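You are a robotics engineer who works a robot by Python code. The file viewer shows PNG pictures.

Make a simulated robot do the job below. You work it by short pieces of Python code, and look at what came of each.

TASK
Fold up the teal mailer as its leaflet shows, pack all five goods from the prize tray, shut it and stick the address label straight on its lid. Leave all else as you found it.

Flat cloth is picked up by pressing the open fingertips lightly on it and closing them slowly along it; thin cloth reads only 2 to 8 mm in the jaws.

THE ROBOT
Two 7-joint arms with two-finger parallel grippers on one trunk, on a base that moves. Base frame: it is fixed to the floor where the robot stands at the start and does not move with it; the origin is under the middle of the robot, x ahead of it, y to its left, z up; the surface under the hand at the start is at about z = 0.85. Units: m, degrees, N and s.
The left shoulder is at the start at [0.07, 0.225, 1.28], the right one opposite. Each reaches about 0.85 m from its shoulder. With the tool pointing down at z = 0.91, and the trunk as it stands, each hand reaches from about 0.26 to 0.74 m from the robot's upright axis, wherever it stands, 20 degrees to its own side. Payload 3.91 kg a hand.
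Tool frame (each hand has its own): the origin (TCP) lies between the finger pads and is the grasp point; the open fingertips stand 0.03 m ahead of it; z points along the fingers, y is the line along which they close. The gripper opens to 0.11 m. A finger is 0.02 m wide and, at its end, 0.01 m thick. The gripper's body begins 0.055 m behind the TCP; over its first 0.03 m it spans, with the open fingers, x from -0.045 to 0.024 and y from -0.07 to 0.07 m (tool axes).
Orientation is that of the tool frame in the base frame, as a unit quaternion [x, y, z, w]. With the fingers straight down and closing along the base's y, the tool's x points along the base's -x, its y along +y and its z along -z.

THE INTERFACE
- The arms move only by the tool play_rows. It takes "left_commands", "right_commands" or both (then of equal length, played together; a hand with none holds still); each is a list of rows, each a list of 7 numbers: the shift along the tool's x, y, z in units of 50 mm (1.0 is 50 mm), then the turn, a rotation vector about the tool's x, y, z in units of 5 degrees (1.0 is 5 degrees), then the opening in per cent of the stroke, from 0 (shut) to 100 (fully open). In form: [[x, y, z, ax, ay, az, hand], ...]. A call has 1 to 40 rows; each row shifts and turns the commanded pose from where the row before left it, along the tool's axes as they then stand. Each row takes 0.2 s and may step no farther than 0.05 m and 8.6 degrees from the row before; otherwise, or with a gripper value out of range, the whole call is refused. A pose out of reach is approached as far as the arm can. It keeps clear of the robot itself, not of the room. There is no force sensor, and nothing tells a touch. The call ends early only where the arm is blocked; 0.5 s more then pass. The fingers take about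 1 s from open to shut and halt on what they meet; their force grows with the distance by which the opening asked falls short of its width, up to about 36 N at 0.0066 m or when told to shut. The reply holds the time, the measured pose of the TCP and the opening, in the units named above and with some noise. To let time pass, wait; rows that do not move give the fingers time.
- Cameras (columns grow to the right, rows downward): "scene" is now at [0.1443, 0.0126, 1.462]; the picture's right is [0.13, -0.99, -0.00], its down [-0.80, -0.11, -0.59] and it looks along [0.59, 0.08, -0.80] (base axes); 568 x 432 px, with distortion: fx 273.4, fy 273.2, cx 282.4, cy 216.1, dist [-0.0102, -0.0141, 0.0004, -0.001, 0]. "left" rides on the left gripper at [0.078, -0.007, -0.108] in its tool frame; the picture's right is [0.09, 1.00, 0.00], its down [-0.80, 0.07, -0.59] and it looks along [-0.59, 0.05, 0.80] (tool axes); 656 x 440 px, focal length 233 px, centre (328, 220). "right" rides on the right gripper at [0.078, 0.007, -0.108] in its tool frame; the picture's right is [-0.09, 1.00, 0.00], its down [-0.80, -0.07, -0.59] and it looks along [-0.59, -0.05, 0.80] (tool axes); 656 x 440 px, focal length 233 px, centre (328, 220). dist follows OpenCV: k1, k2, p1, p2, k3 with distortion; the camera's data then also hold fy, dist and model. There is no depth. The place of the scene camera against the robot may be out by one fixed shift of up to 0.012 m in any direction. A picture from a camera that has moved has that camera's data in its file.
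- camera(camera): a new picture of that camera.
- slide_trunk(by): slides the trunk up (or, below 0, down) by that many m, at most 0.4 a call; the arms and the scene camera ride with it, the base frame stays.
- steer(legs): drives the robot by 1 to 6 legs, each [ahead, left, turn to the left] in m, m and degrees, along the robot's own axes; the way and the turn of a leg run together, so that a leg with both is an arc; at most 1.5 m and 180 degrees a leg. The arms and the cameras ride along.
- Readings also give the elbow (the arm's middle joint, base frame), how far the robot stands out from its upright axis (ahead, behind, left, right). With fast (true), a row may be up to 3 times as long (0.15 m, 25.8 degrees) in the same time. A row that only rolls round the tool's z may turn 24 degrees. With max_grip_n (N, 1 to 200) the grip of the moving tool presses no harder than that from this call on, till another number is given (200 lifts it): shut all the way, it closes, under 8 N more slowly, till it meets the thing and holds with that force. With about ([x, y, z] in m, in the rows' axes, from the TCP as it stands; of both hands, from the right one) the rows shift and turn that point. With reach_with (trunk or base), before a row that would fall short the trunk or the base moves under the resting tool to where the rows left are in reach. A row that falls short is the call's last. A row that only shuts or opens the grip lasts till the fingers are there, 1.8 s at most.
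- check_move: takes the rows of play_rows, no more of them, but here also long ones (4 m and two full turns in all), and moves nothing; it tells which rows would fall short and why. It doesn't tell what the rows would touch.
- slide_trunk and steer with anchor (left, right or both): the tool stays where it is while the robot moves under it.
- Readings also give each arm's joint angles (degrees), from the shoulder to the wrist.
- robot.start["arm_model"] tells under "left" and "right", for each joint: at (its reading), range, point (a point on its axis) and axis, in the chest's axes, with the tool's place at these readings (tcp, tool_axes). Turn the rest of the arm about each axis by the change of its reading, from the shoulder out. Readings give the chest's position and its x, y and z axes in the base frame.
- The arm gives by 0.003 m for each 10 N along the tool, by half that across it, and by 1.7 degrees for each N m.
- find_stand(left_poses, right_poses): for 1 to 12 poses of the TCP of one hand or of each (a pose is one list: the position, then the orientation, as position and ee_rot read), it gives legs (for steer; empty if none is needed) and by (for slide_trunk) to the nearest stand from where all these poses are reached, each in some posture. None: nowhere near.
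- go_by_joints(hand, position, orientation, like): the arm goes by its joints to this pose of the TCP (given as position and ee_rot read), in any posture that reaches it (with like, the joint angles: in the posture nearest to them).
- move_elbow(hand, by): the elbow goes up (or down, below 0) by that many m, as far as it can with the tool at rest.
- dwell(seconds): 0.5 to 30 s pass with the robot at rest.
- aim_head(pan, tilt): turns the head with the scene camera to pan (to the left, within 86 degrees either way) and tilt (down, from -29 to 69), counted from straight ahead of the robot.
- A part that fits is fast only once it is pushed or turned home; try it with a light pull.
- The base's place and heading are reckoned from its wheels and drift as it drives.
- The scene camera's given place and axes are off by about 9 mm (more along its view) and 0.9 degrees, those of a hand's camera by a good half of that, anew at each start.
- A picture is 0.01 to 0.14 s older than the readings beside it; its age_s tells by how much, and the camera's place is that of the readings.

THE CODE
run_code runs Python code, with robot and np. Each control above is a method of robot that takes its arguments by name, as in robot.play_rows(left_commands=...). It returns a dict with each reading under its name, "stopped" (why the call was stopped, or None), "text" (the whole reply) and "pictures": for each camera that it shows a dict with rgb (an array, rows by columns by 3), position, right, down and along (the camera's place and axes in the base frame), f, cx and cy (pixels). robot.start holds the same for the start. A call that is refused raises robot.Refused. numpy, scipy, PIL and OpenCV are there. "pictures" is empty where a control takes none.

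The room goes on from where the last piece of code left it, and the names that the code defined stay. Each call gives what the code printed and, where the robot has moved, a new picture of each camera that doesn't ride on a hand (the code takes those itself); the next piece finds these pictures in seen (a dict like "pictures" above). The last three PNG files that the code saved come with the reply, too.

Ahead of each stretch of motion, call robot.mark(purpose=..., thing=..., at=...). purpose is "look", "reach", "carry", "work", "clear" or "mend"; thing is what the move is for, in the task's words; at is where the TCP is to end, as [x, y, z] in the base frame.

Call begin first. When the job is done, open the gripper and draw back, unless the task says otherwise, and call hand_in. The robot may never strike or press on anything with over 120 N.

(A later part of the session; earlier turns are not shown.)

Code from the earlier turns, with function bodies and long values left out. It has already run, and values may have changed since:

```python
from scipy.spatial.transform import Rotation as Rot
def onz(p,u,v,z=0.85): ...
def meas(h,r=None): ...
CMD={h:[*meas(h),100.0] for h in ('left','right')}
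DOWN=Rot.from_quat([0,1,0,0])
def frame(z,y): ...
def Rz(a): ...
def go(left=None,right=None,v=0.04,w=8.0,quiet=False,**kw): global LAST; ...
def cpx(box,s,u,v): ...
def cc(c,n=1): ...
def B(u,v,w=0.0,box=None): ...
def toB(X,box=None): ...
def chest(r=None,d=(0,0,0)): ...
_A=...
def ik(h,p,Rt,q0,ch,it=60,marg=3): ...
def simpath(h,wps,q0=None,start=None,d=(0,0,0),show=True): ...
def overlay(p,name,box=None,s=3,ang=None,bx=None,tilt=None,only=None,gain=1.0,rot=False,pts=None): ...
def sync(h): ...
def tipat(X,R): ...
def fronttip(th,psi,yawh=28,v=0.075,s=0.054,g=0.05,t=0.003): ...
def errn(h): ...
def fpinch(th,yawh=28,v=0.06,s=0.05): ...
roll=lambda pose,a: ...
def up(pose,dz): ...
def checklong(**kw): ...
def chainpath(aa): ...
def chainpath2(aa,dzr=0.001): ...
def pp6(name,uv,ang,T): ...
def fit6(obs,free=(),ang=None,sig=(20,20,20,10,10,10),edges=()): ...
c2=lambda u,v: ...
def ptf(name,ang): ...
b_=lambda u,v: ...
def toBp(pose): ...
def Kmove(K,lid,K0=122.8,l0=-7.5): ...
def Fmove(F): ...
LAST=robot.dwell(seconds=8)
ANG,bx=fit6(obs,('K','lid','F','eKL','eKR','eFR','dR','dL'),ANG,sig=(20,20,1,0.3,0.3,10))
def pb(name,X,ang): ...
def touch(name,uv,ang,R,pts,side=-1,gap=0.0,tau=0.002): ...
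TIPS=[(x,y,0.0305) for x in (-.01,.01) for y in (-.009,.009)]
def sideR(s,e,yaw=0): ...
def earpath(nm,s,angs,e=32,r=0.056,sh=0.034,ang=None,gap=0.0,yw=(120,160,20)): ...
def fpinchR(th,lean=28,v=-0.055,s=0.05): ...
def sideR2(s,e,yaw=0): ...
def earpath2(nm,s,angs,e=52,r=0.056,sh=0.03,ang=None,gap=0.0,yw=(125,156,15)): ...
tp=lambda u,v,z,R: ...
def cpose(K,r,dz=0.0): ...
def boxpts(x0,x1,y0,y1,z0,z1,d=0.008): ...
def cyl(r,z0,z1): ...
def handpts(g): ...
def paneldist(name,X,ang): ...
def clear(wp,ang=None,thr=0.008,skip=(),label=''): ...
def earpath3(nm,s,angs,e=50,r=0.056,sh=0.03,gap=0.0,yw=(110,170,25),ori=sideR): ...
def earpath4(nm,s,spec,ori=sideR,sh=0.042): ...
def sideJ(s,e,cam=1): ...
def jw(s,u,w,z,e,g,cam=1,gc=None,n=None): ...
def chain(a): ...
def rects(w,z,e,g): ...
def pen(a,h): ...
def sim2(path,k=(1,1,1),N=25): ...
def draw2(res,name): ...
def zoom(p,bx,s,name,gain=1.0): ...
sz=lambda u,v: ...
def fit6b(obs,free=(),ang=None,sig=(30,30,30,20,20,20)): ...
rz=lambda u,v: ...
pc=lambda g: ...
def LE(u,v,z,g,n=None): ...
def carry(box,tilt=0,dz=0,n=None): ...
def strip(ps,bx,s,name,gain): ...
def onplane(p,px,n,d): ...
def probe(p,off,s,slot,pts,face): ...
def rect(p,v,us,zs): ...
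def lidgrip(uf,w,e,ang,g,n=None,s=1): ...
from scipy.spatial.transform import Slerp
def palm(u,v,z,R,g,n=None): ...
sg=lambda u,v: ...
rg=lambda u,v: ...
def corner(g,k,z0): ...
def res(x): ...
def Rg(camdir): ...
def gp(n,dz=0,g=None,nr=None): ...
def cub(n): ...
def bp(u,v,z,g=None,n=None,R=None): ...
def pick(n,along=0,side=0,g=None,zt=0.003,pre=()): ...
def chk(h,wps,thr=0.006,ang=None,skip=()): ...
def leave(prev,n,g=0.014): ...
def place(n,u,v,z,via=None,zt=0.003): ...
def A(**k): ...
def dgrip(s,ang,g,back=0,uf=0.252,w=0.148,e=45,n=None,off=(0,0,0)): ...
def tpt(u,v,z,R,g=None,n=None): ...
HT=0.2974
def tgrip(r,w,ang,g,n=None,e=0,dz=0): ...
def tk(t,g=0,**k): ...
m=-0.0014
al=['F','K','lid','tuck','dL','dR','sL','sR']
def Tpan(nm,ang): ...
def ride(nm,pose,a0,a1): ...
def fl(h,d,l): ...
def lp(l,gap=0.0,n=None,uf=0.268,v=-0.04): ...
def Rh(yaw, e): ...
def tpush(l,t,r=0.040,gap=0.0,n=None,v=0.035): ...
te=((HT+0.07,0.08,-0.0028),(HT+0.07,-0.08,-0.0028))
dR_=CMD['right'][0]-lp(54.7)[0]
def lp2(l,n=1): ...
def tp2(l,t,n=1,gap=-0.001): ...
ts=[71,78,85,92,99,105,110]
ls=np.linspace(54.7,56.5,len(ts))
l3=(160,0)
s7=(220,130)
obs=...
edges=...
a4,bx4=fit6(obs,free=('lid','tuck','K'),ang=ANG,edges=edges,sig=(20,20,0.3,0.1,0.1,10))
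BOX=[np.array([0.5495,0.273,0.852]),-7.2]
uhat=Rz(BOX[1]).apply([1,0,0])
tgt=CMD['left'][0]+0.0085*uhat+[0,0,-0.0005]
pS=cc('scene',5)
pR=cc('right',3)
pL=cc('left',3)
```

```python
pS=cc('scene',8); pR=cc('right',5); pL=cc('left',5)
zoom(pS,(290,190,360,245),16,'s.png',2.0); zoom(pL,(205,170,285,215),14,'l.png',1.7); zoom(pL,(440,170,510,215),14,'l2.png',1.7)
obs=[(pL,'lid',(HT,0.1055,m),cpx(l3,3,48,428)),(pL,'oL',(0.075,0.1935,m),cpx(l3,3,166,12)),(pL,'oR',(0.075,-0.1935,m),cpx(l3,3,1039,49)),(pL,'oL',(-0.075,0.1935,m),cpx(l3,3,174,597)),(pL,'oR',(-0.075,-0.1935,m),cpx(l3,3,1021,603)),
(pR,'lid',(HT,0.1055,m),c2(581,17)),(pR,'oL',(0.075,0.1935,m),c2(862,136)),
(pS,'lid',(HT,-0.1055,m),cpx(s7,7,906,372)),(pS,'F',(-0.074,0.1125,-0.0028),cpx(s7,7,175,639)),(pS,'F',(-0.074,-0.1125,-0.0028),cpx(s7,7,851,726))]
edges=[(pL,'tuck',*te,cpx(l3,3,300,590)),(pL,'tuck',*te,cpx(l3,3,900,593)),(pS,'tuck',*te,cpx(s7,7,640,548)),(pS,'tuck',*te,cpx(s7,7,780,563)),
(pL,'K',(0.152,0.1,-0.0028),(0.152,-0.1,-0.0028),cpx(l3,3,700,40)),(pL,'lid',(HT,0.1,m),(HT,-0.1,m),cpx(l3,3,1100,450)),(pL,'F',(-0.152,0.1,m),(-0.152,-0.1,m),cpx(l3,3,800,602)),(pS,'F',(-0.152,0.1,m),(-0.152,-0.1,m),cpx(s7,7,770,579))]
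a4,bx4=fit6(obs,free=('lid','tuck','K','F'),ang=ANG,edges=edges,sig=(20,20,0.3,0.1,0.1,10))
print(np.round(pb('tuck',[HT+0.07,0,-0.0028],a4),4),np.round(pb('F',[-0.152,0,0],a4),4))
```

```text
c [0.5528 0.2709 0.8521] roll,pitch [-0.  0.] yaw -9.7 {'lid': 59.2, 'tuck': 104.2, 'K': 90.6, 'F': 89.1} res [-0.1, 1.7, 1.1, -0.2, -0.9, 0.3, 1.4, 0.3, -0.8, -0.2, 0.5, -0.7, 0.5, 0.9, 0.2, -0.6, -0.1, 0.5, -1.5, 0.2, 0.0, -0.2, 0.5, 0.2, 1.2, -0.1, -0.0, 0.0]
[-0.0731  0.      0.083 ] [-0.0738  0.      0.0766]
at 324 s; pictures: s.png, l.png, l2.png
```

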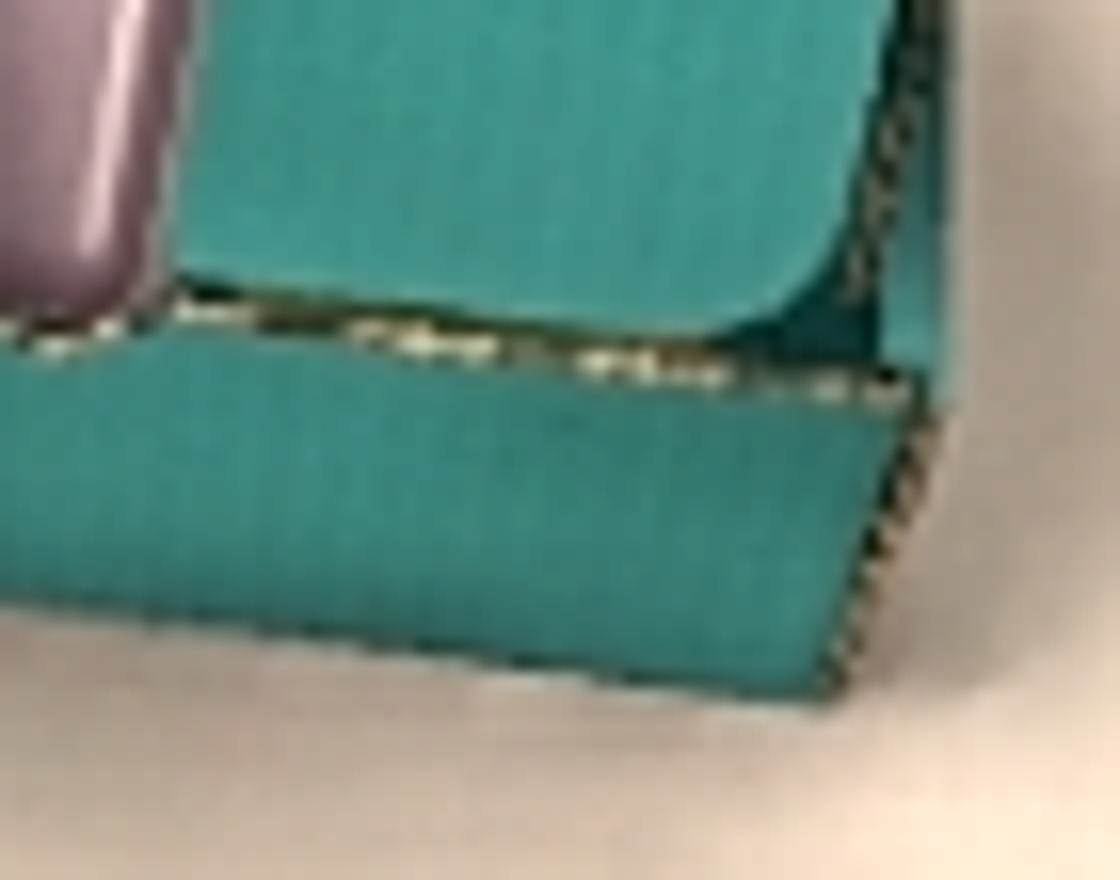

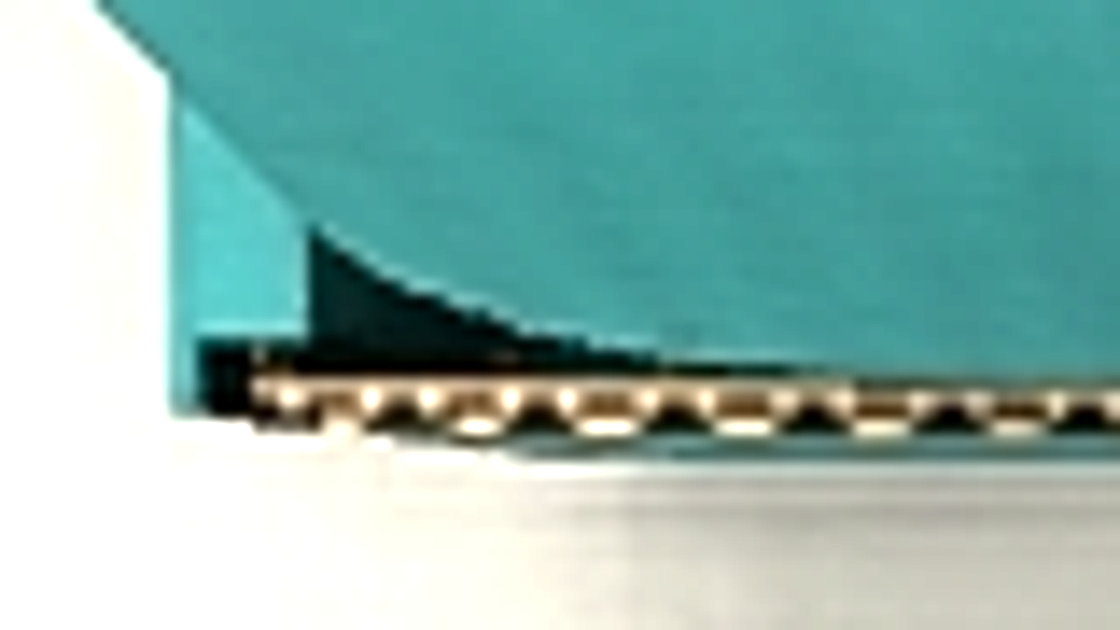

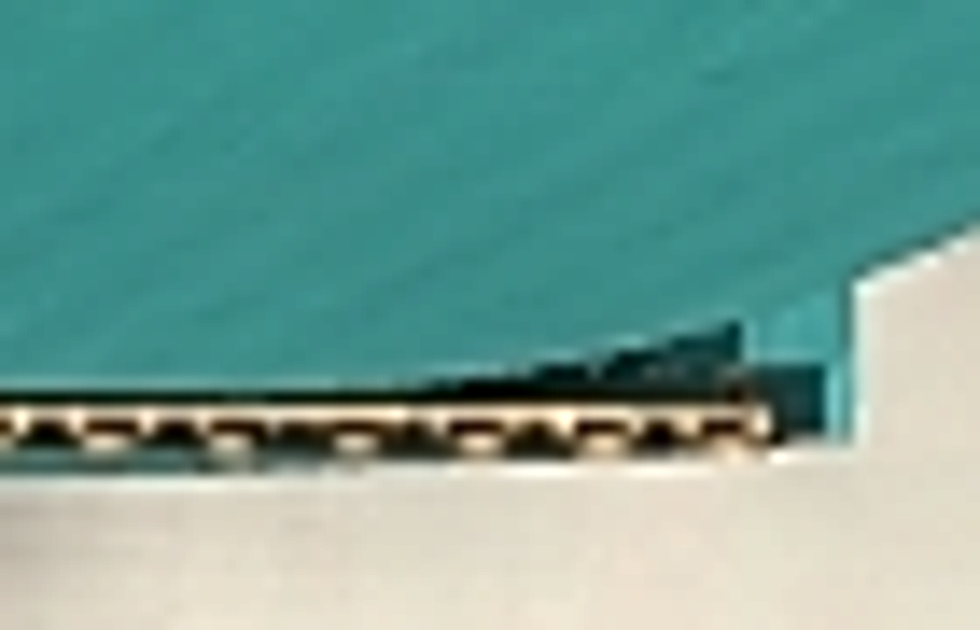

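```python
BOX=[np.array([0.5528,0.2709,0.852]),-9.7]; ANG.update(lid=59.2,K=90.6,tuck=104.2,F=89.1)
uhat=Rz(BOX[1]).apply([1,0,0]); vhat=Rz(BOX[1]).apply([0,1,0])
def contact(h,nm):
    p_,R_=CMD[h][:2]; X=p_+R_.apply(TIPS); t,R=Tpan(nm,ANG); L=R.inv().apply(X-t); i=np.argmax(L[:,2]); k=np.abs(L[:,2]-L[i,2])<0.0015
    print(h,nm,np.round(L[k].mean(0),4)); return X[k].mean(0)
cR=contact('right','lid'); cL=contact('left','tuck'); a0=dict(ANG); Pc={h:CMD[h][0].copy() for h in ('left','right')}
def mv(h,l,t,extra=(0,0,0),n=1):
    c=cR if h=='right' else cL; c1=ride('lid' if h=='right' else 'tuck',(c,DOWN),a0,A(lid=l,tuck=t))[0]
    return (Pc[h]+c1-c+np.array(extra),None,0,n)
st=[(60.0,107.5),(61.2,109.5),(62.4,110),(63.6,110)]
print([np.round(toB(mv('left',*s_)[0])-toB(Pc['left']),4).tolist() for s_ in st])
robot.mark(purpose='work',thing='lid and tuck flap',at=list(mv('right',*st[-1])[0]))
go(left=[mv('left',*s_) for s_ in st],right=[mv('right',*s_) for s_ in st])
a3=A(lid=63.6,tuck=110)
pS=cc('scene',5); overlay(pS,'o.png',bx=(220,130,380,250),s=7,only=al,gain=1.5,ang=a3)
pR=cc('right',3); overlay(pR,'r.png',s=2,only=al,gain=1.2,ang=a3)
pL=cc('left',3); overlay(pL,'l.png',s=3,bx=(160,0,580,280),only=['F','lid','tuck','sL','sR'],gain=1.5,ang=a3)
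```

```text
right lid [ 0.2718 -0.0415 -0.0017]
left tuck [ 0.3327  0.0284 -0.0024]
[[0.0014, 0.0, -0.0024], [0.0019, 0.0, -0.0055], [0.0015, 0.0, -0.0084], [0.0009, -0.0, -0.0112]]
left p [0.4705 0.3178 0.9758] err mm [-0.7  2.3 -0.3] rot err [0.1 0.2 0.1] open 0.0002 q [120.3, 15.8, -121.1, 120.1, -55.2, -20.1, -3.2]
right p [0.5187 0.2219 1.0104] err mm [-0.6  1.4  0.7] rot err [ 0.2  0.  -0.2] open 0.0001 q [106.9, 51.3, -114.3, 103.6, -34.4, 28.3, -109.2]
at 326 s; pictures: scene, o.png, r.png, l.png
```

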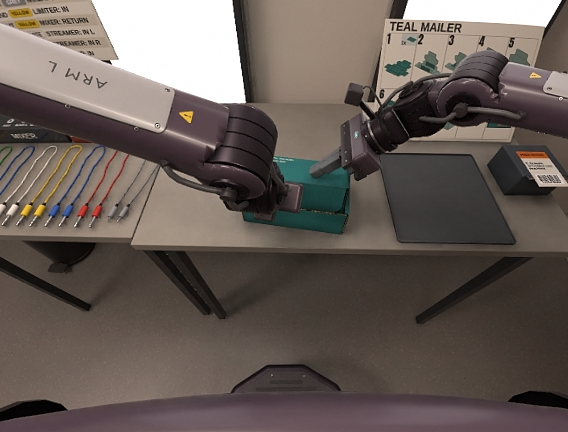

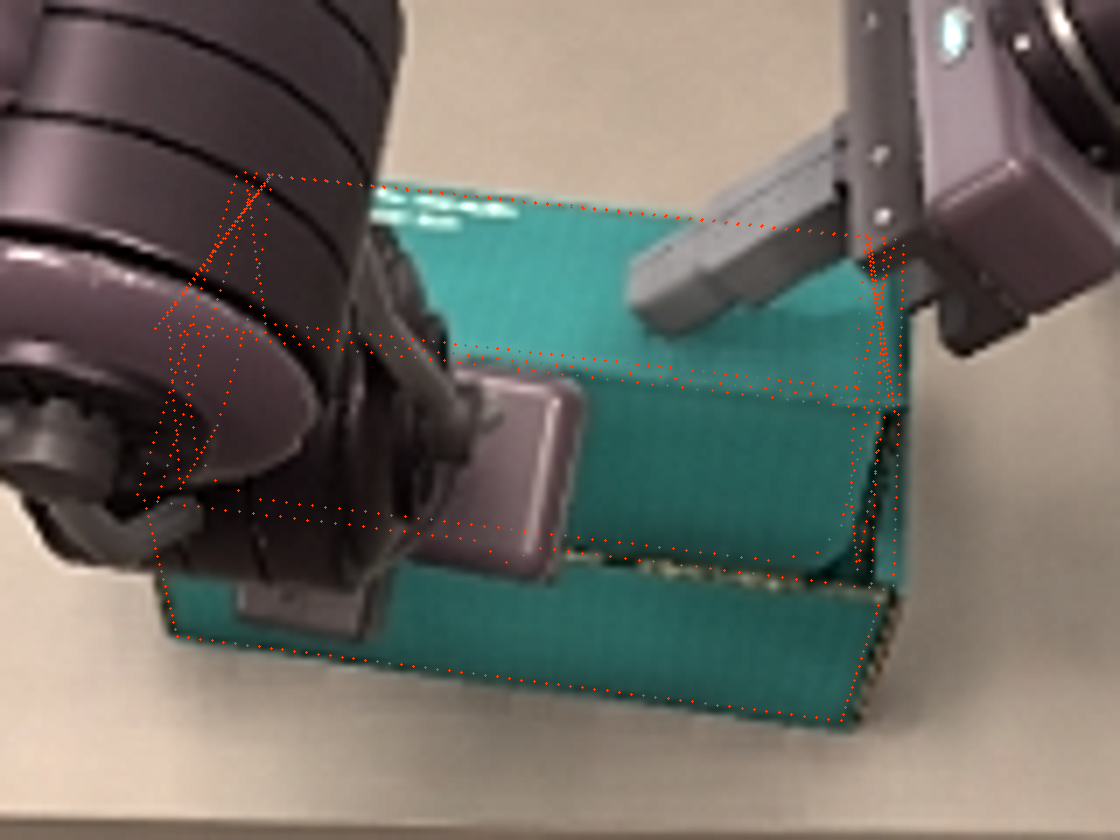

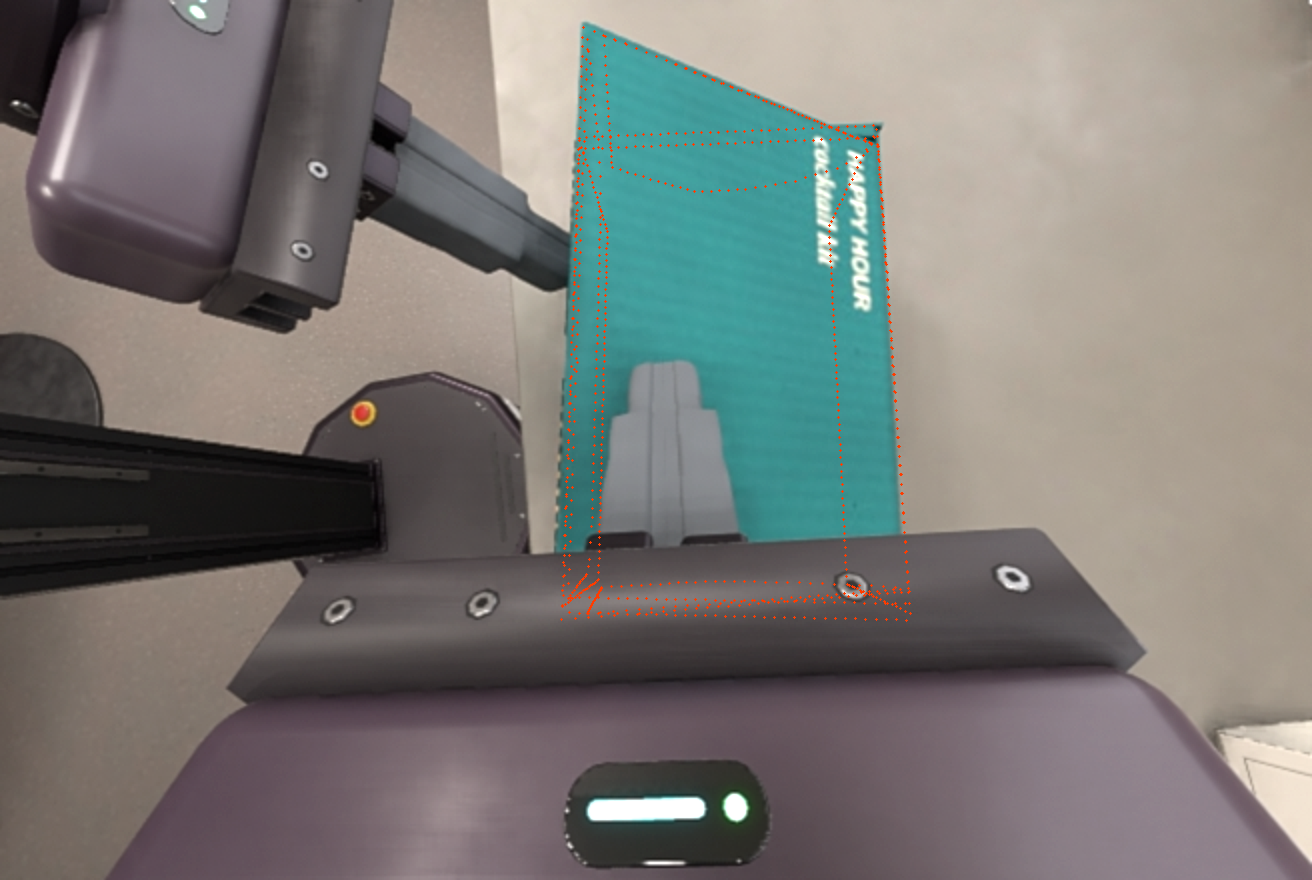

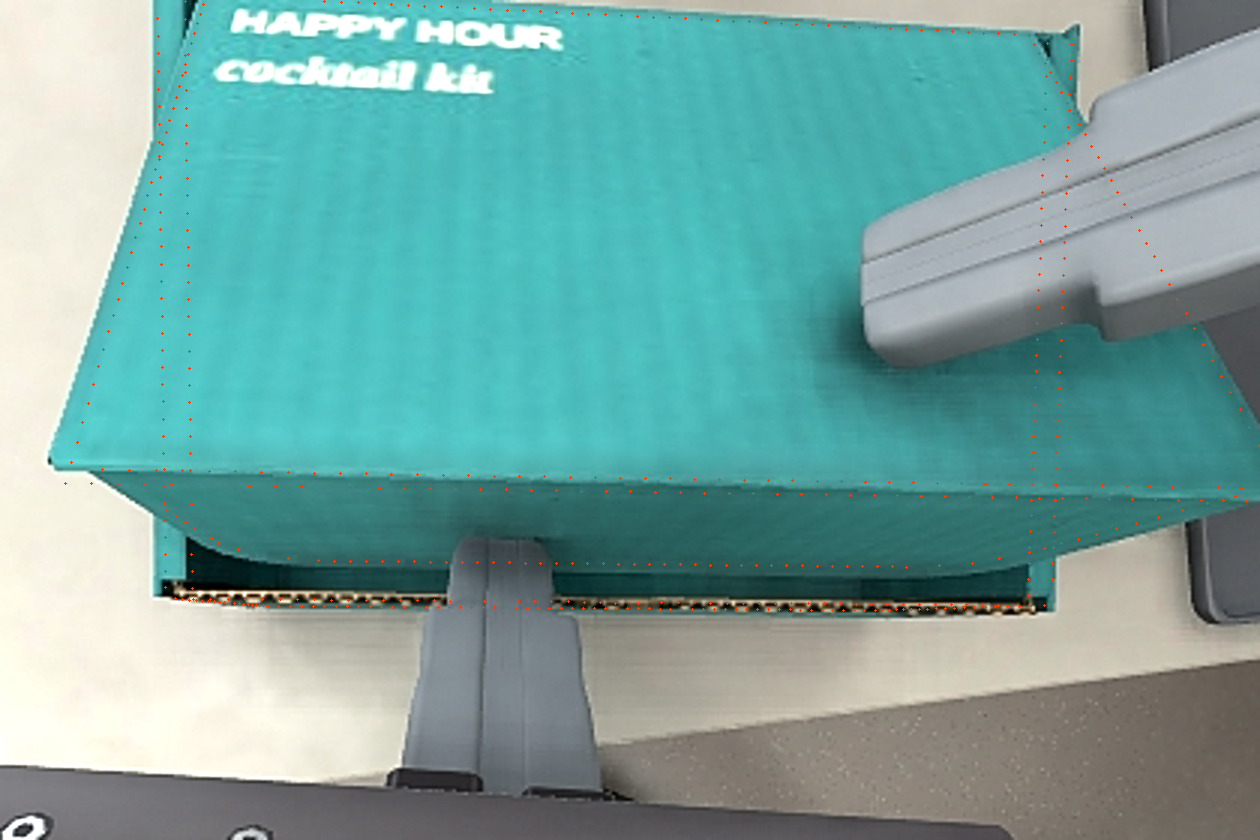

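```python
st=[(65.5,109),(67.2,107.5),(68.6,106)]
wl=[mv('left',*s_) for s_ in st]; wr=[mv('right',*s_) for s_ in st]
clear((wl[-1][0],CMD['left'][1],0),A(lid=68.6,tuck=106),thr=0.012)
wl+=[(wl[-1][0]-0.008*uhat+[0,0,0.002],None,0,2)]
wr+=[mv('right',70,106,n=2)]
go(left=wl,right=wr)
a3=A(lid=70,tuck=101)
pS=cc('scene',5); overlay(pS,'o.png',bx=(220,130,380,250),s=7,only=al,gain=1.5,ang=a3)
pR=cc('right',3); zoom(pR,(200,0,480,290),4,'r.png',1.2)
pL=cc('left',3); zoom(pL,(160,0,580,280),3,'l.png',1.5)
```

```text
[-0.075  0.029  0.088] ['tips-F 8', 'tips-tuck 0']
left p [0.458 0.318 0.967] err mm [-1.   0.4  0.6] rot err [0.2 0.  0.2] open 0.0002 q [119.2, 15.4, -121.5, 121.9, -55.6, -22.6, -1.3]
right p [0.5138 0.2222 0.9988] err mm [-0.4  0.8  1.4] rot err [ 0.3  0.1 -0.2] open 0.0001 q [105.4, 51.6, -114.7, 104.3, -33.3, 27.1, -109.9]
at 327 s; pictures: scene, o.png, r.png, l.png
```

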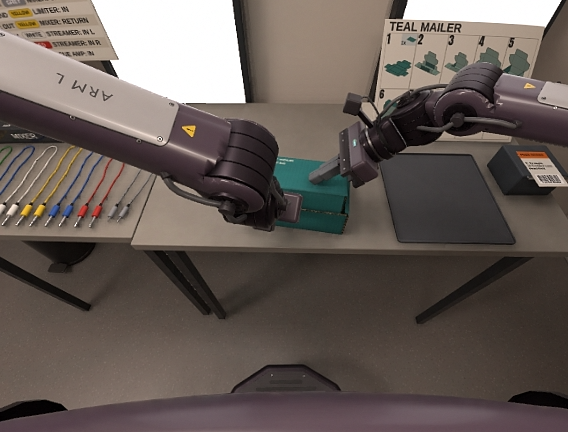

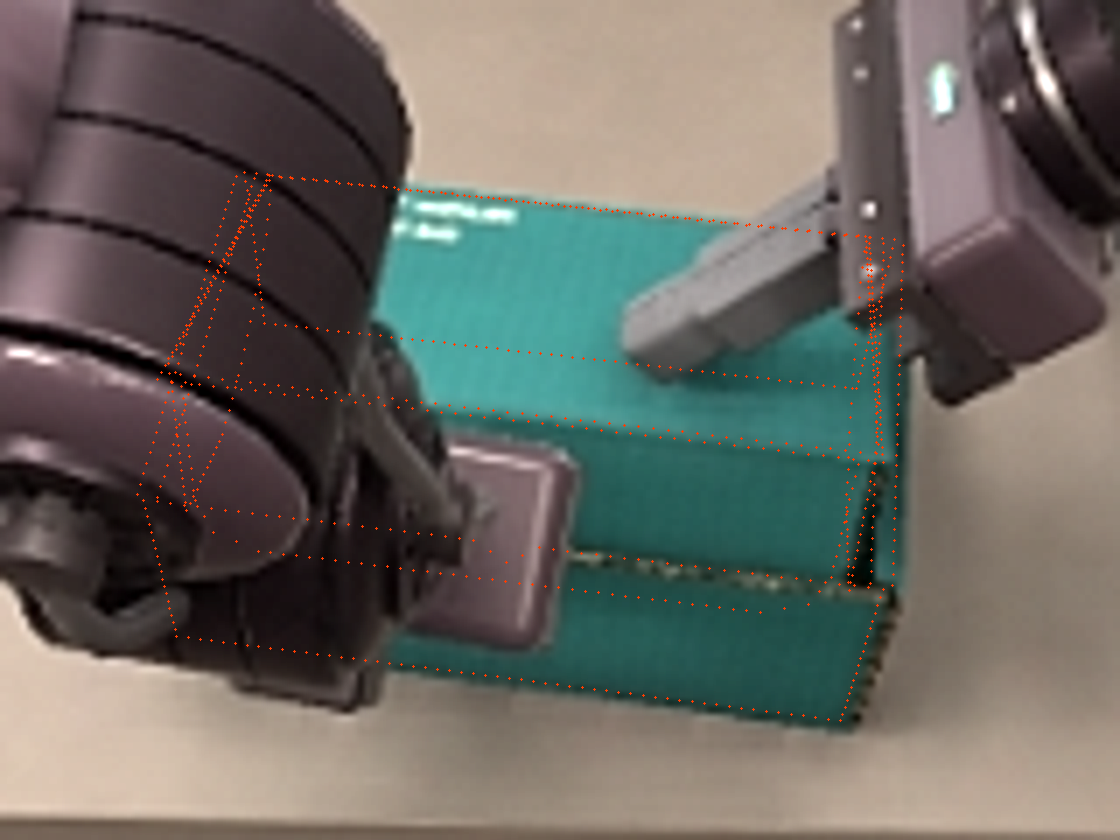

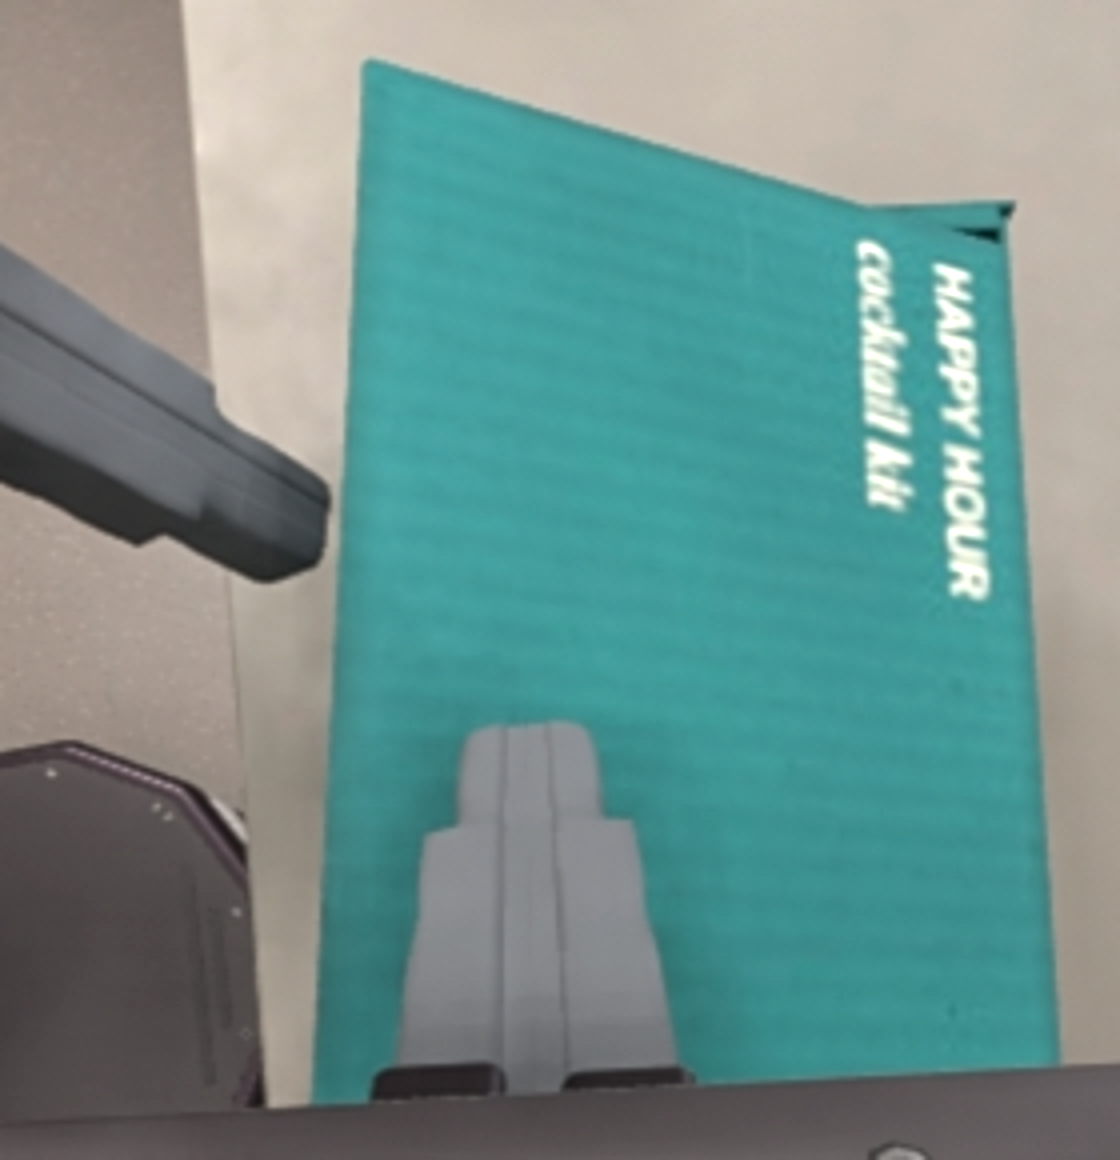

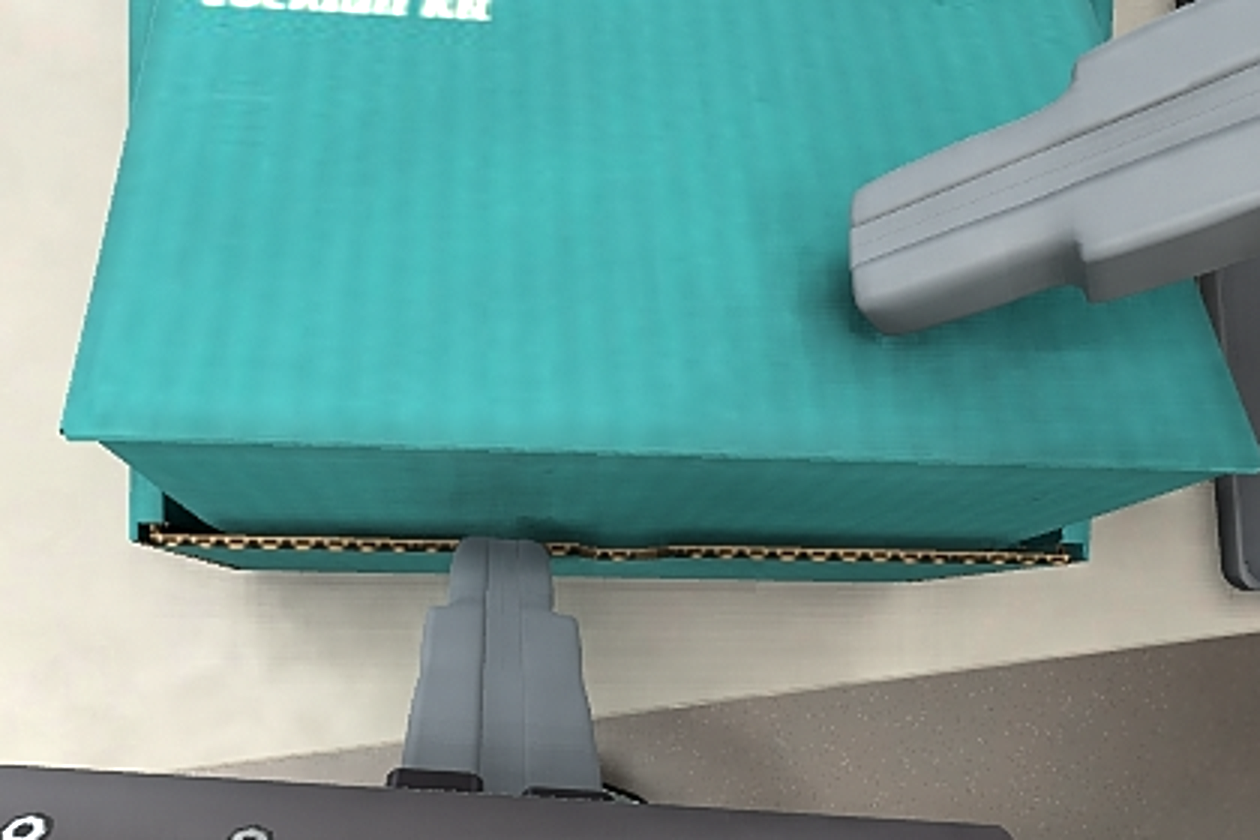

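```python
wr=[mv('right',l,95) for l in np.linspace(70,89.5,8)[1:]]
wl=[(CMD['left'][0]-0.018*uhat+[0,0,0.008],None,0,3)]
clear((wr[-1][0],CMD['right'][1],0),A(lid=89.5,tuck=91),thr=0.015)
robot.mark(purpose='work',thing='lid',at=list(wr[-1][0]))
go(left=wl,right=wr)
a3=A(lid=89.5,tuck=91)
pS=cc('scene',5); overlay(pS,'o.png',bx=(220,130,380,250),s=7,only=al,gain=1.5,ang=a3)
pR=cc('right',3); overlay(pR,'r.png',s=2,only=['lid'],gain=1.2,ang=a3)
pL=cc('left',3); overlay(pL,'l.png',s=3,bx=(160,0,580,280),only=['lid'],gain=1.5,ang=a3)
```

```text
[-0.038 -0.034  0.084] ['tips-lid 0']
left p [0.4418 0.3218 0.9747] err mm [0.5 1.2 0.3] rot err [0.2 0.2 0.3] open 0.0002 q [121.5, 15.6, -120.5, 125.7, -57.3, -21.9, 2.4]
right p [0.5064 0.2249 0.9583] err mm [-1.   2.3  0.9] rot err [ 0.1  0.2 -0.3] open 0.0001 q [102.4, 50.7, -118.2, 104.1, -28.8, 24.5, -111.6]
at 329 s; pictures: scene, o.png, r.png, l.png
```

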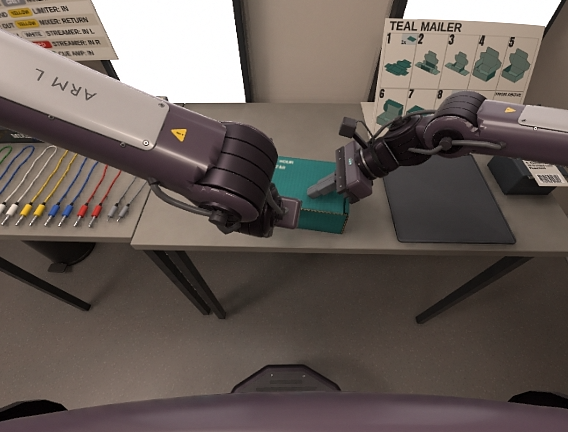

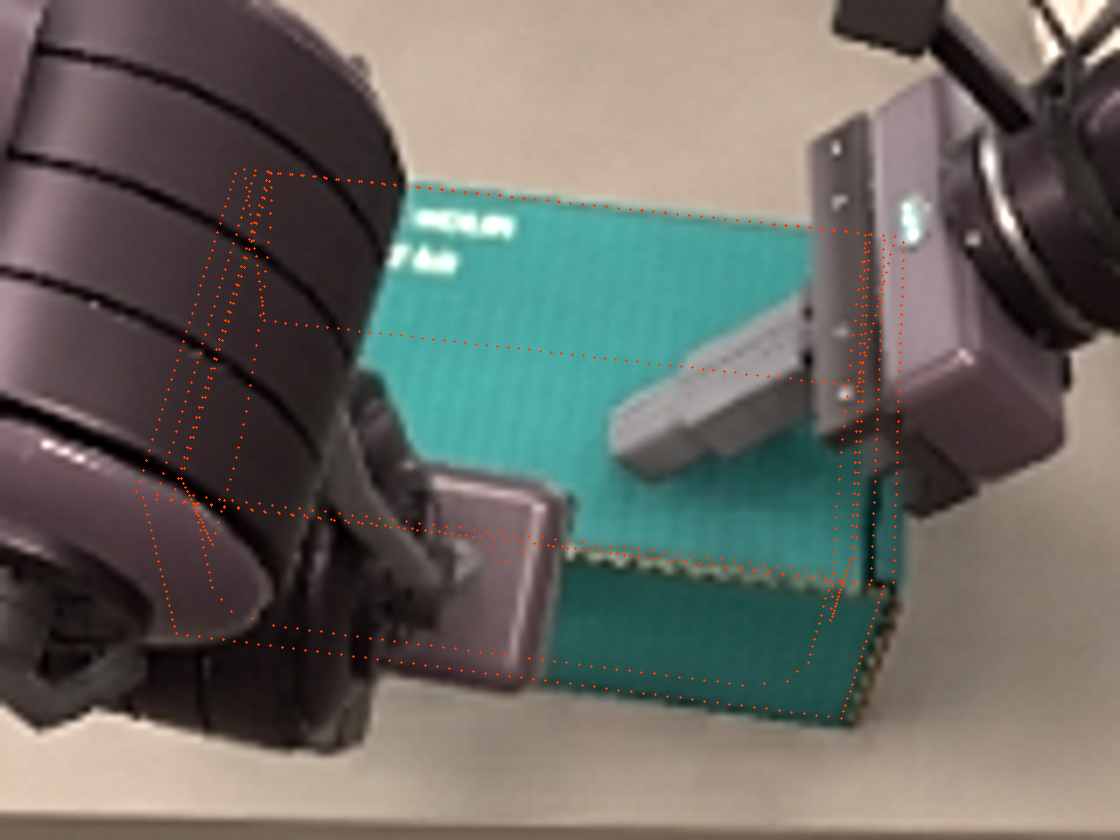

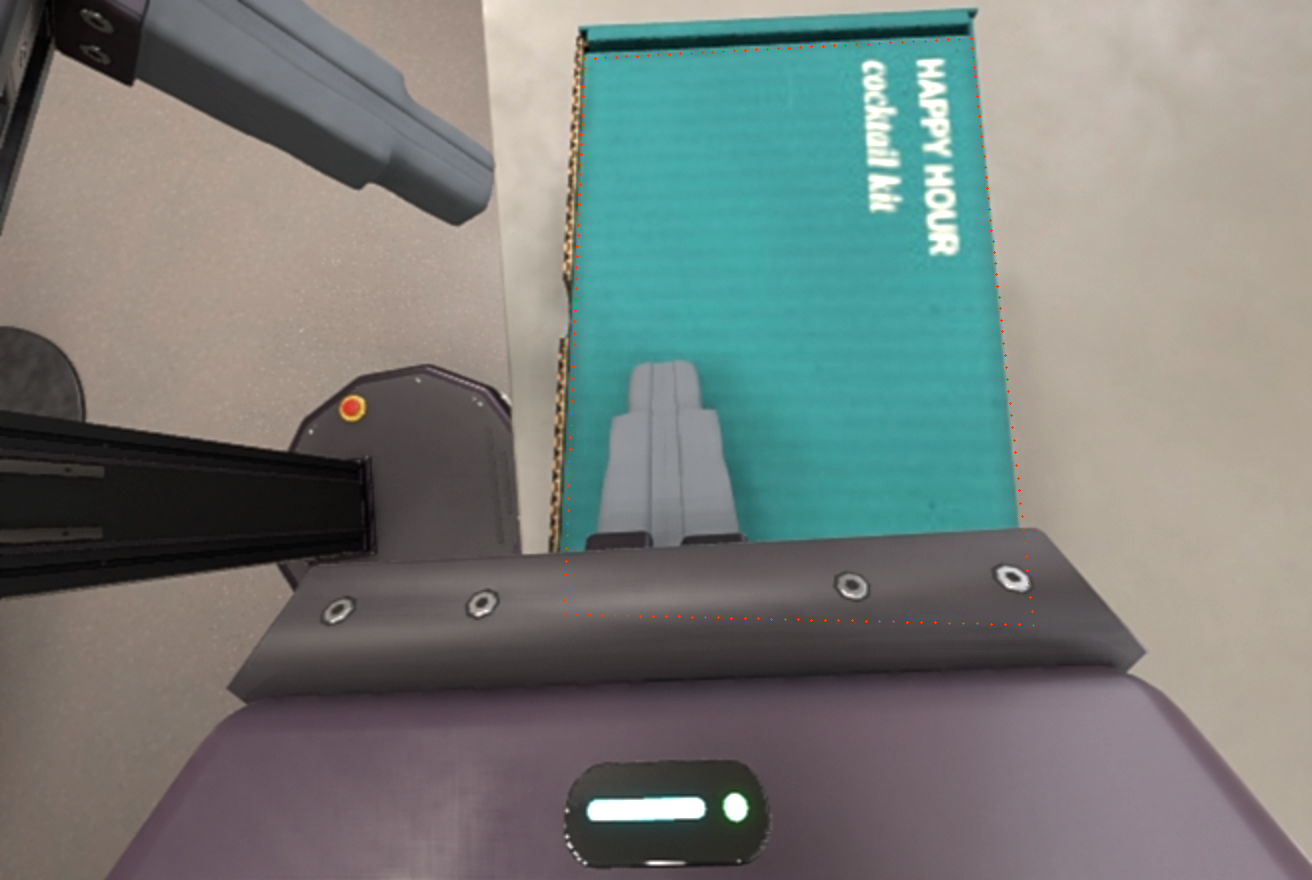

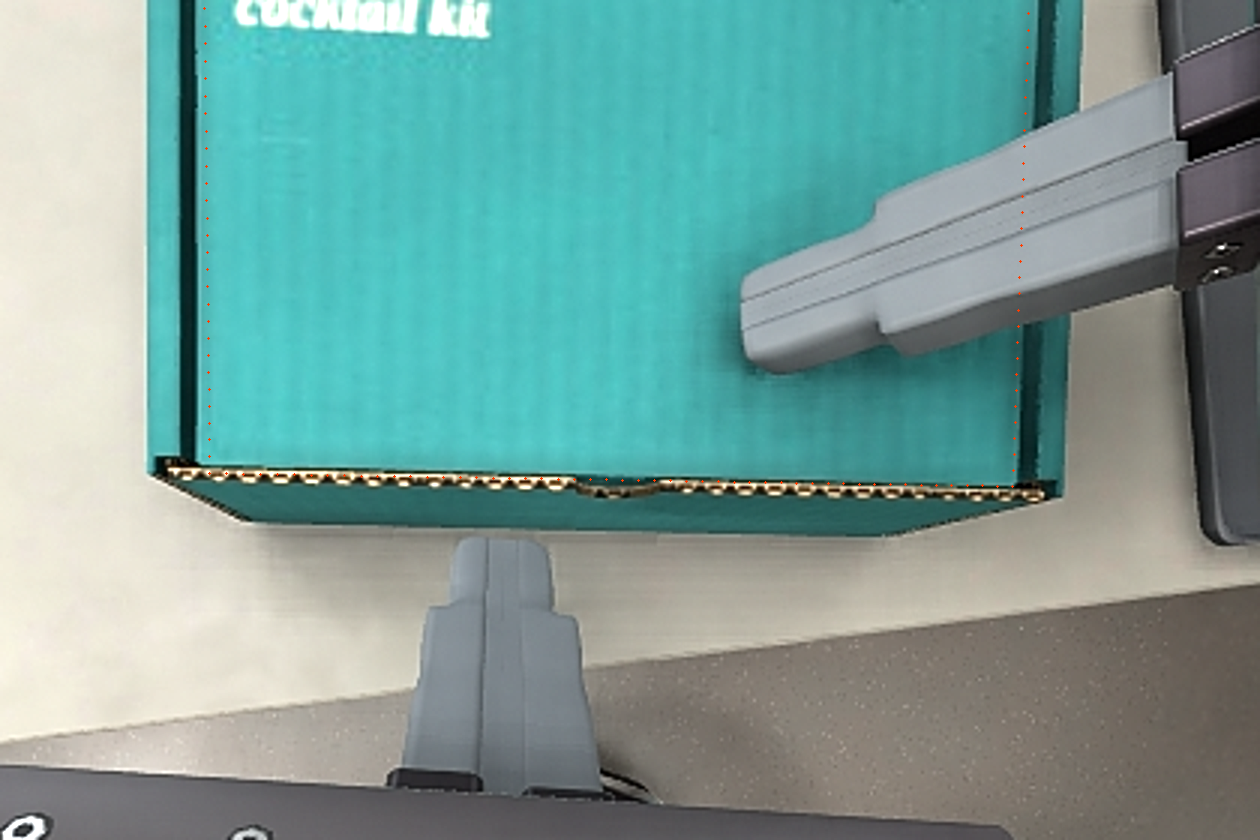

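```python
for z in (0.90,0.92,0.94):
    C=[onz(pS,*c2(*q),z) for q in ((1033,303),(1090,304),(1083,375))]
    print(z,np.round(C,3).tolist(),'w',round(np.linalg.norm(C[0]-C[1]),3),'l',round(np.linalg.norm(C[0]-C[2]),3),'yaw',np.degrees(np.arctan2(*(C[0]-C[2])[[1,0]])).round(1))
print('disp bottom',[np.round(onz(pS,*c2(*q),0.8495),3) for q in ((975,331),(1010,388),(1098,390))])
def Rl(yaw,e,cam):  # jaws vertical, pointing along yaw, e below level, camera left (+1) or right (-1)
    z=Rz(yaw).apply([np.cos(np.radians(e)),0,-np.sin(np.radians(e))]); x=Rz(yaw).apply([0,cam,0]); return frame(z,np.cross(z,x))
rng=np.random.default_rng(0)
def reach(h,p,R,d=(0,0,0),n=14):
    ch=chest(d=d); best=[]; rg=_A[h][5]
    for i in range(n):
        q0=np.array(LAST[h+'_joint angles']) if i==0 else rng.uniform(rg[:,0],rg[:,1])
        q,ep,er,P_=ik(h,p,R,q0,ch,it=80)
        if ep<0.001 and er<0.5: best.append((np.minimum(q-rg[:,0],rg[:,1]-q).min(),np.round(q),np.round(P_[3],2),i))
    best.sort(key=lambda b:-b[0]); return best[:2]
for cam_ in (1,-1):
  for yw in (0,30):
    for d in ((0,0,0),(0,0,-0.1),(-0.05,-0.25,-0.08)):
        R1=Rl(yw,0,cam_); R2=Rl(yw-9.7,9,cam_)
        print(cam_,yw,d,'\n   label',[(round(b[0]),b[1].tolist()) for b in reach('right',tipat([0.535,-0.34,0.92],R1),R1,d)][:1],'\n   box',[(round(b[0]),b[1].tolist()) for b in reach('right',tipat(B(-0.045,-0.02,0.093),R2),R2,d)][:1])
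```

```text
0.9 [[0.67, -0.314, 0.9], [0.668, -0.393, 0.9], [0.547, -0.315, 0.9]] w 0.079 l 0.123 yaw 0.2
0.92 [[0.649, -0.289, 0.92], [0.647, -0.365, 0.92], [0.531, -0.29, 0.92]] w 0.076 l 0.118 yaw 0.2
0.94 [[0.627, -0.264, 0.94], [0.625, -0.337, 0.94], [0.514, -0.265, 0.94]] w 0.073 l 0.113 yaw 0.2
disp bottom [array([ 0.669, -0.265,  0.85 ]), array([ 0.568, -0.267,  0.85 ]), array([ 0.563, -0.384,  0.85 ])]
1 0 (0, 0, 0) 
   label [(30, [1.0, 32.0, 50.0, 62.0, -54.0, 16.0, 100.0])] 
   box [(18, [-12.0, -5.0, -48.0, 112.0, 58.0, -8.0, 68.0])]
1 0 (0, 0, -0.1) 
   label [(28, [1.0, 34.0, 55.0, 77.0, -56.0, 6.0, 113.0])] 
   box [(11, [-6.0, -12.0, -52.0, 122.0, 67.0, -15.0, 50.0])]
1 0 (-0.05, -0.25, -0.08) 
   label [(23, [-4.0, 0.0, 35.0, 112.0, -36.0, -14.0, 103.0])] 
   box [(3, [73.0, -20.0, -96.0, 69.0, -25.0, -100.0, -147.0])]
1 30 (0, 0, 0) 
   label [(8, [38.0, 57.0, -46.0, 10.0, -7.0, 87.0, 148.0])] 
   box [(22, [35.0, 47.0, -91.0, 122.0, 54.0, -33.0, 121.0])]
1 30 (0, 0, -0.1) 
   label [(34, [22.0, 72.0, -17.0, 36.0, -43.0, 72.0, 126.0])] 
   box [(10, [93.0, 42.0, -136.0, 134.0, 65.0, -58.0, 142.0])]
1 30 (-0.05, -0.25, -0.08) 
   label [(7, [-18.0, 78.0, -10.0, 95.0, 20.0, 28.0, 165.0])] 
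   box [(20, [92.0, -3.0, -113.0, 94.0, -12.0, -73.0, -146.0])]
-1 0 (0, 0, 0) 
   label [(48, [-18.0, 48.0, 25.0, 70.0, -13.0, 32.0, -46.0])] 
   box [(21, [-8.0, -2.0, -52.0, 111.0, 63.0, -10.0, -109.0])]
-1 0 (0, 0, -0.1) 
   label [(24, [80.0, 97.0, -123.0, 80.0, 44.0, 14.0, 8.0])] 
   box [(9, [1.0, -6.0, -57.0, 121.0, 75.0, -19.0, -127.0])]
-1 0 (-0.05, -0.25, -0.08) 
   label [(34, [66.0, 84.0, -112.0, 110.0, 49.0, -19.0, -18.0])] 
   box [(4, [75.0, -19.0, -103.0, 70.0, 1.0, -100.0, 12.0])]
-1 30 (0, 0, 0) 
   label [(8, [49.0, 49.0, 124.0, 10.0, 8.0, -97.0, 147.0])] 
   box [(22, [47.0, 47.0, -104.0, 122.0, 60.0, -36.0, -55.0])]
-1 30 (0, 0, -0.1) 
   label [(44, [4.0, 74.0, -12.0, 46.0, -3.0, 71.0, -20.0])] 
   box [(10, [61.0, 51.0, -104.0, 134.0, 54.0, -51.0, -52.0])]
-1 30 (-0.05, -0.25, -0.08) 
   label [(46, [53.0, 86.0, -93.0, 93.0, 38.0, 24.0, -5.0])] 
   box [(24, [73.0, 1.0, -107.0, 92.0, 39.0, -69.0, -27.0])]
at 329 s; pictures: none, as the robot has not moved
```

```python
ANG.update(lid=89.5,tuck=91,dL=87,dR=87)
def tw(X,R,g=None,n=None): return (np.array(X,float)-R.apply([0,0,0.032]),R,None if g is None else pc(g))+((n,) if n else ())
pr,Rr=CMD['right'][:2]
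for yw in (0,12,22):
    Rg_=Rl(yw,10,-1); sl=Slerp([0,1],Rot.concatenate([Rr,Rg_]))
    wr=[(pr+[0,0,-0.002],Rr,0,1),(pr+[0,0,0.035],Rr,0,1),tw([0.515,0.12,1.0],sl(0.2),0.01),tw([0.51,-0.15,0.995],sl(0.7),0.03),tw([0.485,-0.325,0.94],Rg_,0.03)]
    Rb=Rl(yw-9.7,14,-1); s2=Slerp([0,1],Rot.concatenate([Rg_,Rb]))
    back=[tw([0.545,-0.327,0.921],Rg_),tw([0.53,-0.327,0.98],Rg_),tw([0.52,-0.05,1.0],s2(0.5)),tw(B(-0.045,-0.02,0.14),Rb),tw(B(-0.045,-0.02,0.093),Rb),tw(B(-0.08,-0.025,0.1),Rb)]
    print('yaw',yw); r=checklong(right=wr+back); simpath('right',wr[2:]+back)
```

```text
yaw 0
Traceback (most recent call last):
  File "code160", line 9, in <module>
    print('yaw',yw); r=checklong(right=wr+back); simpath('right',wr[2:]+back)
                       ~~~~~~~~~^^^^^^^^^^^^^^^
  File "code33", line 23, in checklong
    for h,wps in kw.items(): args[h+'_commands']=torows(CMD[h],[(w[0],w[1],w[2]) for w in wps])
                                                 ~~~~~~^^^^^^^^^^^^^^^^^^^^^^^^^^^^^^^^^^^^^^^^
  File "code3", line 30, in torows
    rows.append([*(R.inv().apply(p1-p)/0.05),*(np.degrees((R.inv()*R1).as_rotvec())/5),float(np.clip(g1,0,100))]); p,R=p1,R1
                                                                                             ~~~~~~~^^^^^^^^^^
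TypeError: '>=' not supported between instances of 'NoneType' and 'int'
at 329 s; pictures: none, as the robot has not moved
```

```python
for yw in (0,12,22):
    Rg_=Rl(yw,10,-1); sl=Slerp([0,1],Rot.concatenate([Rr,Rg_]))
    wr=[(pr+[0,0,-0.002],Rr,0,1),(pr+[0,0,0.035],Rr,0,1),tw([0.515,0.12,1.0],sl(0.2),0.01),tw([0.51,-0.15,0.995],sl(0.7),0.03),tw([0.485,-0.325,0.94],Rg_,0.03)]
    Rb=Rl(yw-9.7,14,-1); s2=Slerp([0,1],Rot.concatenate([Rg_,Rb]))
    back=[tw([0.545,-0.327,0.921],Rg_,0),tw([0.53,-0.327,0.98],Rg_,0),tw([0.52,-0.05,1.0],s2(0.5),0),tw(B(-0.045,-0.02,0.14),Rb,0),tw(B(-0.045,-0.02,0.093),Rb,0),tw(B(-0.08,-0.025,0.1),Rb,0)]
    print('yaw',yw); r=checklong(right=wr+back); simpath('right',wr[2:]+back)
```

```text
yaw 0
right hand would fall short: row 9, 10, 11 (row 9: the arm would meet the other arm; short by 0.036 m and 1.0 degrees; another posture of the arm reaches the last pose; with reach_with the robot looks for a place from which the rows are in reach)
right [0.506 0.093 1.015] q [ 102.   78. -115.  107.  -24.   36. -101.] err 0.0mm 0.0deg elbow [ 0.15 -0.21  1.22] wrist [ 0.45 -0.07  1.11]
right [ 0.482 -0.165  0.998] q [  99.  105. -132.   99.   22.   35.  -43.] err 0.0mm 0.0deg elbow [ 0.01 -0.22  1.19] wrist [ 0.32 -0.26  1.01]
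right [ 0.453 -0.325  0.946] q [ 110.  111. -144.   87.   23.   20.  -10.] err 0.1mm 0.0deg elbow [-0.02 -0.21  1.16] wrist [ 0.27 -0.32  0.98]
right [ 0.513 -0.327  0.927] q [  87.   86. -144.   73.   47.    8.   13.] err 0.1mm 0.0deg elbow [ 0.1  -0.22  1.19] wrist [ 0.33 -0.33  0.96]
right [ 0.498 -0.327  0.986] q [  98.  103. -131.   86.   24.   16.   -2.] err 0.2mm 0.0deg elbow [ 0.02 -0.22  1.19] wrist [ 0.31 -0.33  1.02]
right [ 0.489 -0.047  1.007] q [  94.   95. -138.  132.   39.  -34.  -25.] err 0.1mm 0.0deg elbow [ 0.06 -0.22  1.19] wrist [ 0.3  -0.03  1.05]
right [0.474 0.264 1.   ] q [   5.   -0.  -60.  117.   81.  -25. -119.] err 0.1mm 0.0deg elbow [0.1  0.09 0.91] wrist [0.29 0.3  1.05]
right [0.474 0.264 0.953] q [   3.    4.  -61.  111.   77.  -23. -109.] err 0.0mm 0.0deg elbow [0.09 0.07 0.91] wrist [0.29 0.3  1.  ]
right [0.439 0.265 0.96 ] q [  -1.    4.  -64.  117.   81.  -19. -113.] err 0.0mm 0.0deg elbow [0.07 0.07 0.91] wrist [0.26 0.3  1.01]
yaw 12
every row is in reach
right [0.508 0.093 1.016] q [ 103.   76. -116.  105.  -26.   38. -101.] err 0.0mm 0.0deg elbow [ 0.16 -0.21  1.22] wrist [ 0.46 -0.07  1.11]
right [ 0.485 -0.169  0.999] q [ 100.  102. -130.   93.   16.   46.  -42.] err 0.0mm 0.0deg elbow [ 0.02 -0.22  1.19] wrist [ 0.34 -0.28  1.02]
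right [ 0.454 -0.332  0.946] q [  91.   96. -144.   72.   48.   30.   11.] err 0.1mm 0.0deg elbow [ 0.05 -0.22  1.19] wrist [ 0.27 -0.37  0.98]
right [ 0.514 -0.334  0.927] q [  74.   77. -143.   52.   64.   17.   30.] err 0.2mm 0.0deg elbow [ 0.14 -0.21  1.17] wrist [ 0.33 -0.37  0.96]
right [ 0.499 -0.334  0.986] q [ 100.   97. -137.   74.   30.   33.    4.] err 0.0mm 0.0deg elbow [ 0.05 -0.22  1.19] wrist [ 0.32 -0.37  1.02]
right [ 0.489 -0.054  1.007] q [  93.  104. -131.  128.   23.  -15.  -21.] err 0.1mm 0.0deg elbow [ 0.01 -0.22  1.19] wrist [ 0.3  -0.08  1.05]
right [0.474 0.258 1.   ] q [  19.   20.  -72.  123.   81.  -42. -104.] err 0.1mm 0.0deg elbow [ 0.17 -0.01  0.94] wrist [0.29 0.25 1.05]
right [0.474 0.258 0.953] q [ 17.  24. -75. 118.  76. -38. -93.] err 0.0mm 0.0deg elbow [ 0.16 -0.03  0.94] wrist [0.29 0.25 1.  ]
right [0.439 0.258 0.96 ] q [  12.   23.  -76.  123.   81.  -34. -101.] err 0.0mm 0.0deg elbow [ 0.13 -0.02  0.93] wrist [0.25 0.25 1.01]
yaw 22
every row is in reach
right [0.509 0.093 1.017] q [ 104.   74. -116.  104.  -29.   40. -102.] err 0.0mm 0.0deg elbow [ 0.17 -0.21  1.23] wrist [ 0.47 -0.06  1.11]
right [ 0.488 -0.172  1.   ] q [  99.   98. -129.   87.   14.   55.  -42.] err 0.0mm 0.0deg elbow [ 0.04 -0.22  1.19] wrist [ 0.35 -0.3   1.03]
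right [ 0.456 -0.337  0.946] q [  62.   79. -138.   43.   80.   26.   40.] err 0.1mm 0.0deg elbow [ 0.13 -0.22  1.16] wrist [ 0.28 -0.41  0.98]
right [ 0.516 -0.339  0.927] q [ 38.  63. -97.  18.  73.  43.  44.] err 0.1mm 0.0deg elbow [ 0.16 -0.18  1.09] wrist [ 0.34 -0.41  0.96]
right [ 0.501 -0.339  0.986] q [  81.   80. -144.   47.   69.   33.   37.] err 0.1mm 0.0deg elbow [ 0.13 -0.22  1.18] wrist [ 0.33 -0.41  1.02]
right [ 0.49  -0.059  1.007] q [  93.  106. -126.  124.   16.   -0.  -19.] err 0.1mm 0.0deg elbow [ 0.   -0.22  1.2 ] wrist [ 0.31 -0.11  1.05]
right [0.475 0.252 1.   ] q [  65.   37. -116.  127.   81.  -60.  -65.] err 0.1mm 0.0deg elbow [ 0.29 -0.09  1.1 ] wrist [0.29 0.21 1.05]
right [0.475 0.252 0.953] q [  61.   36. -119.  121.   80.  -55.  -60.] err 0.0mm 0.0deg elbow [ 0.29 -0.08  1.08] wrist [0.29 0.21 1.  ]
right [0.439 0.253 0.96 ] q [  39.   37. -101.  127.   81.  -45.  -79.] err 0.0mm 0.0deg elbow [ 0.22 -0.09  1.01] wrist [0.26 0.21 1.01]
at 329 s; pictures: scene
```

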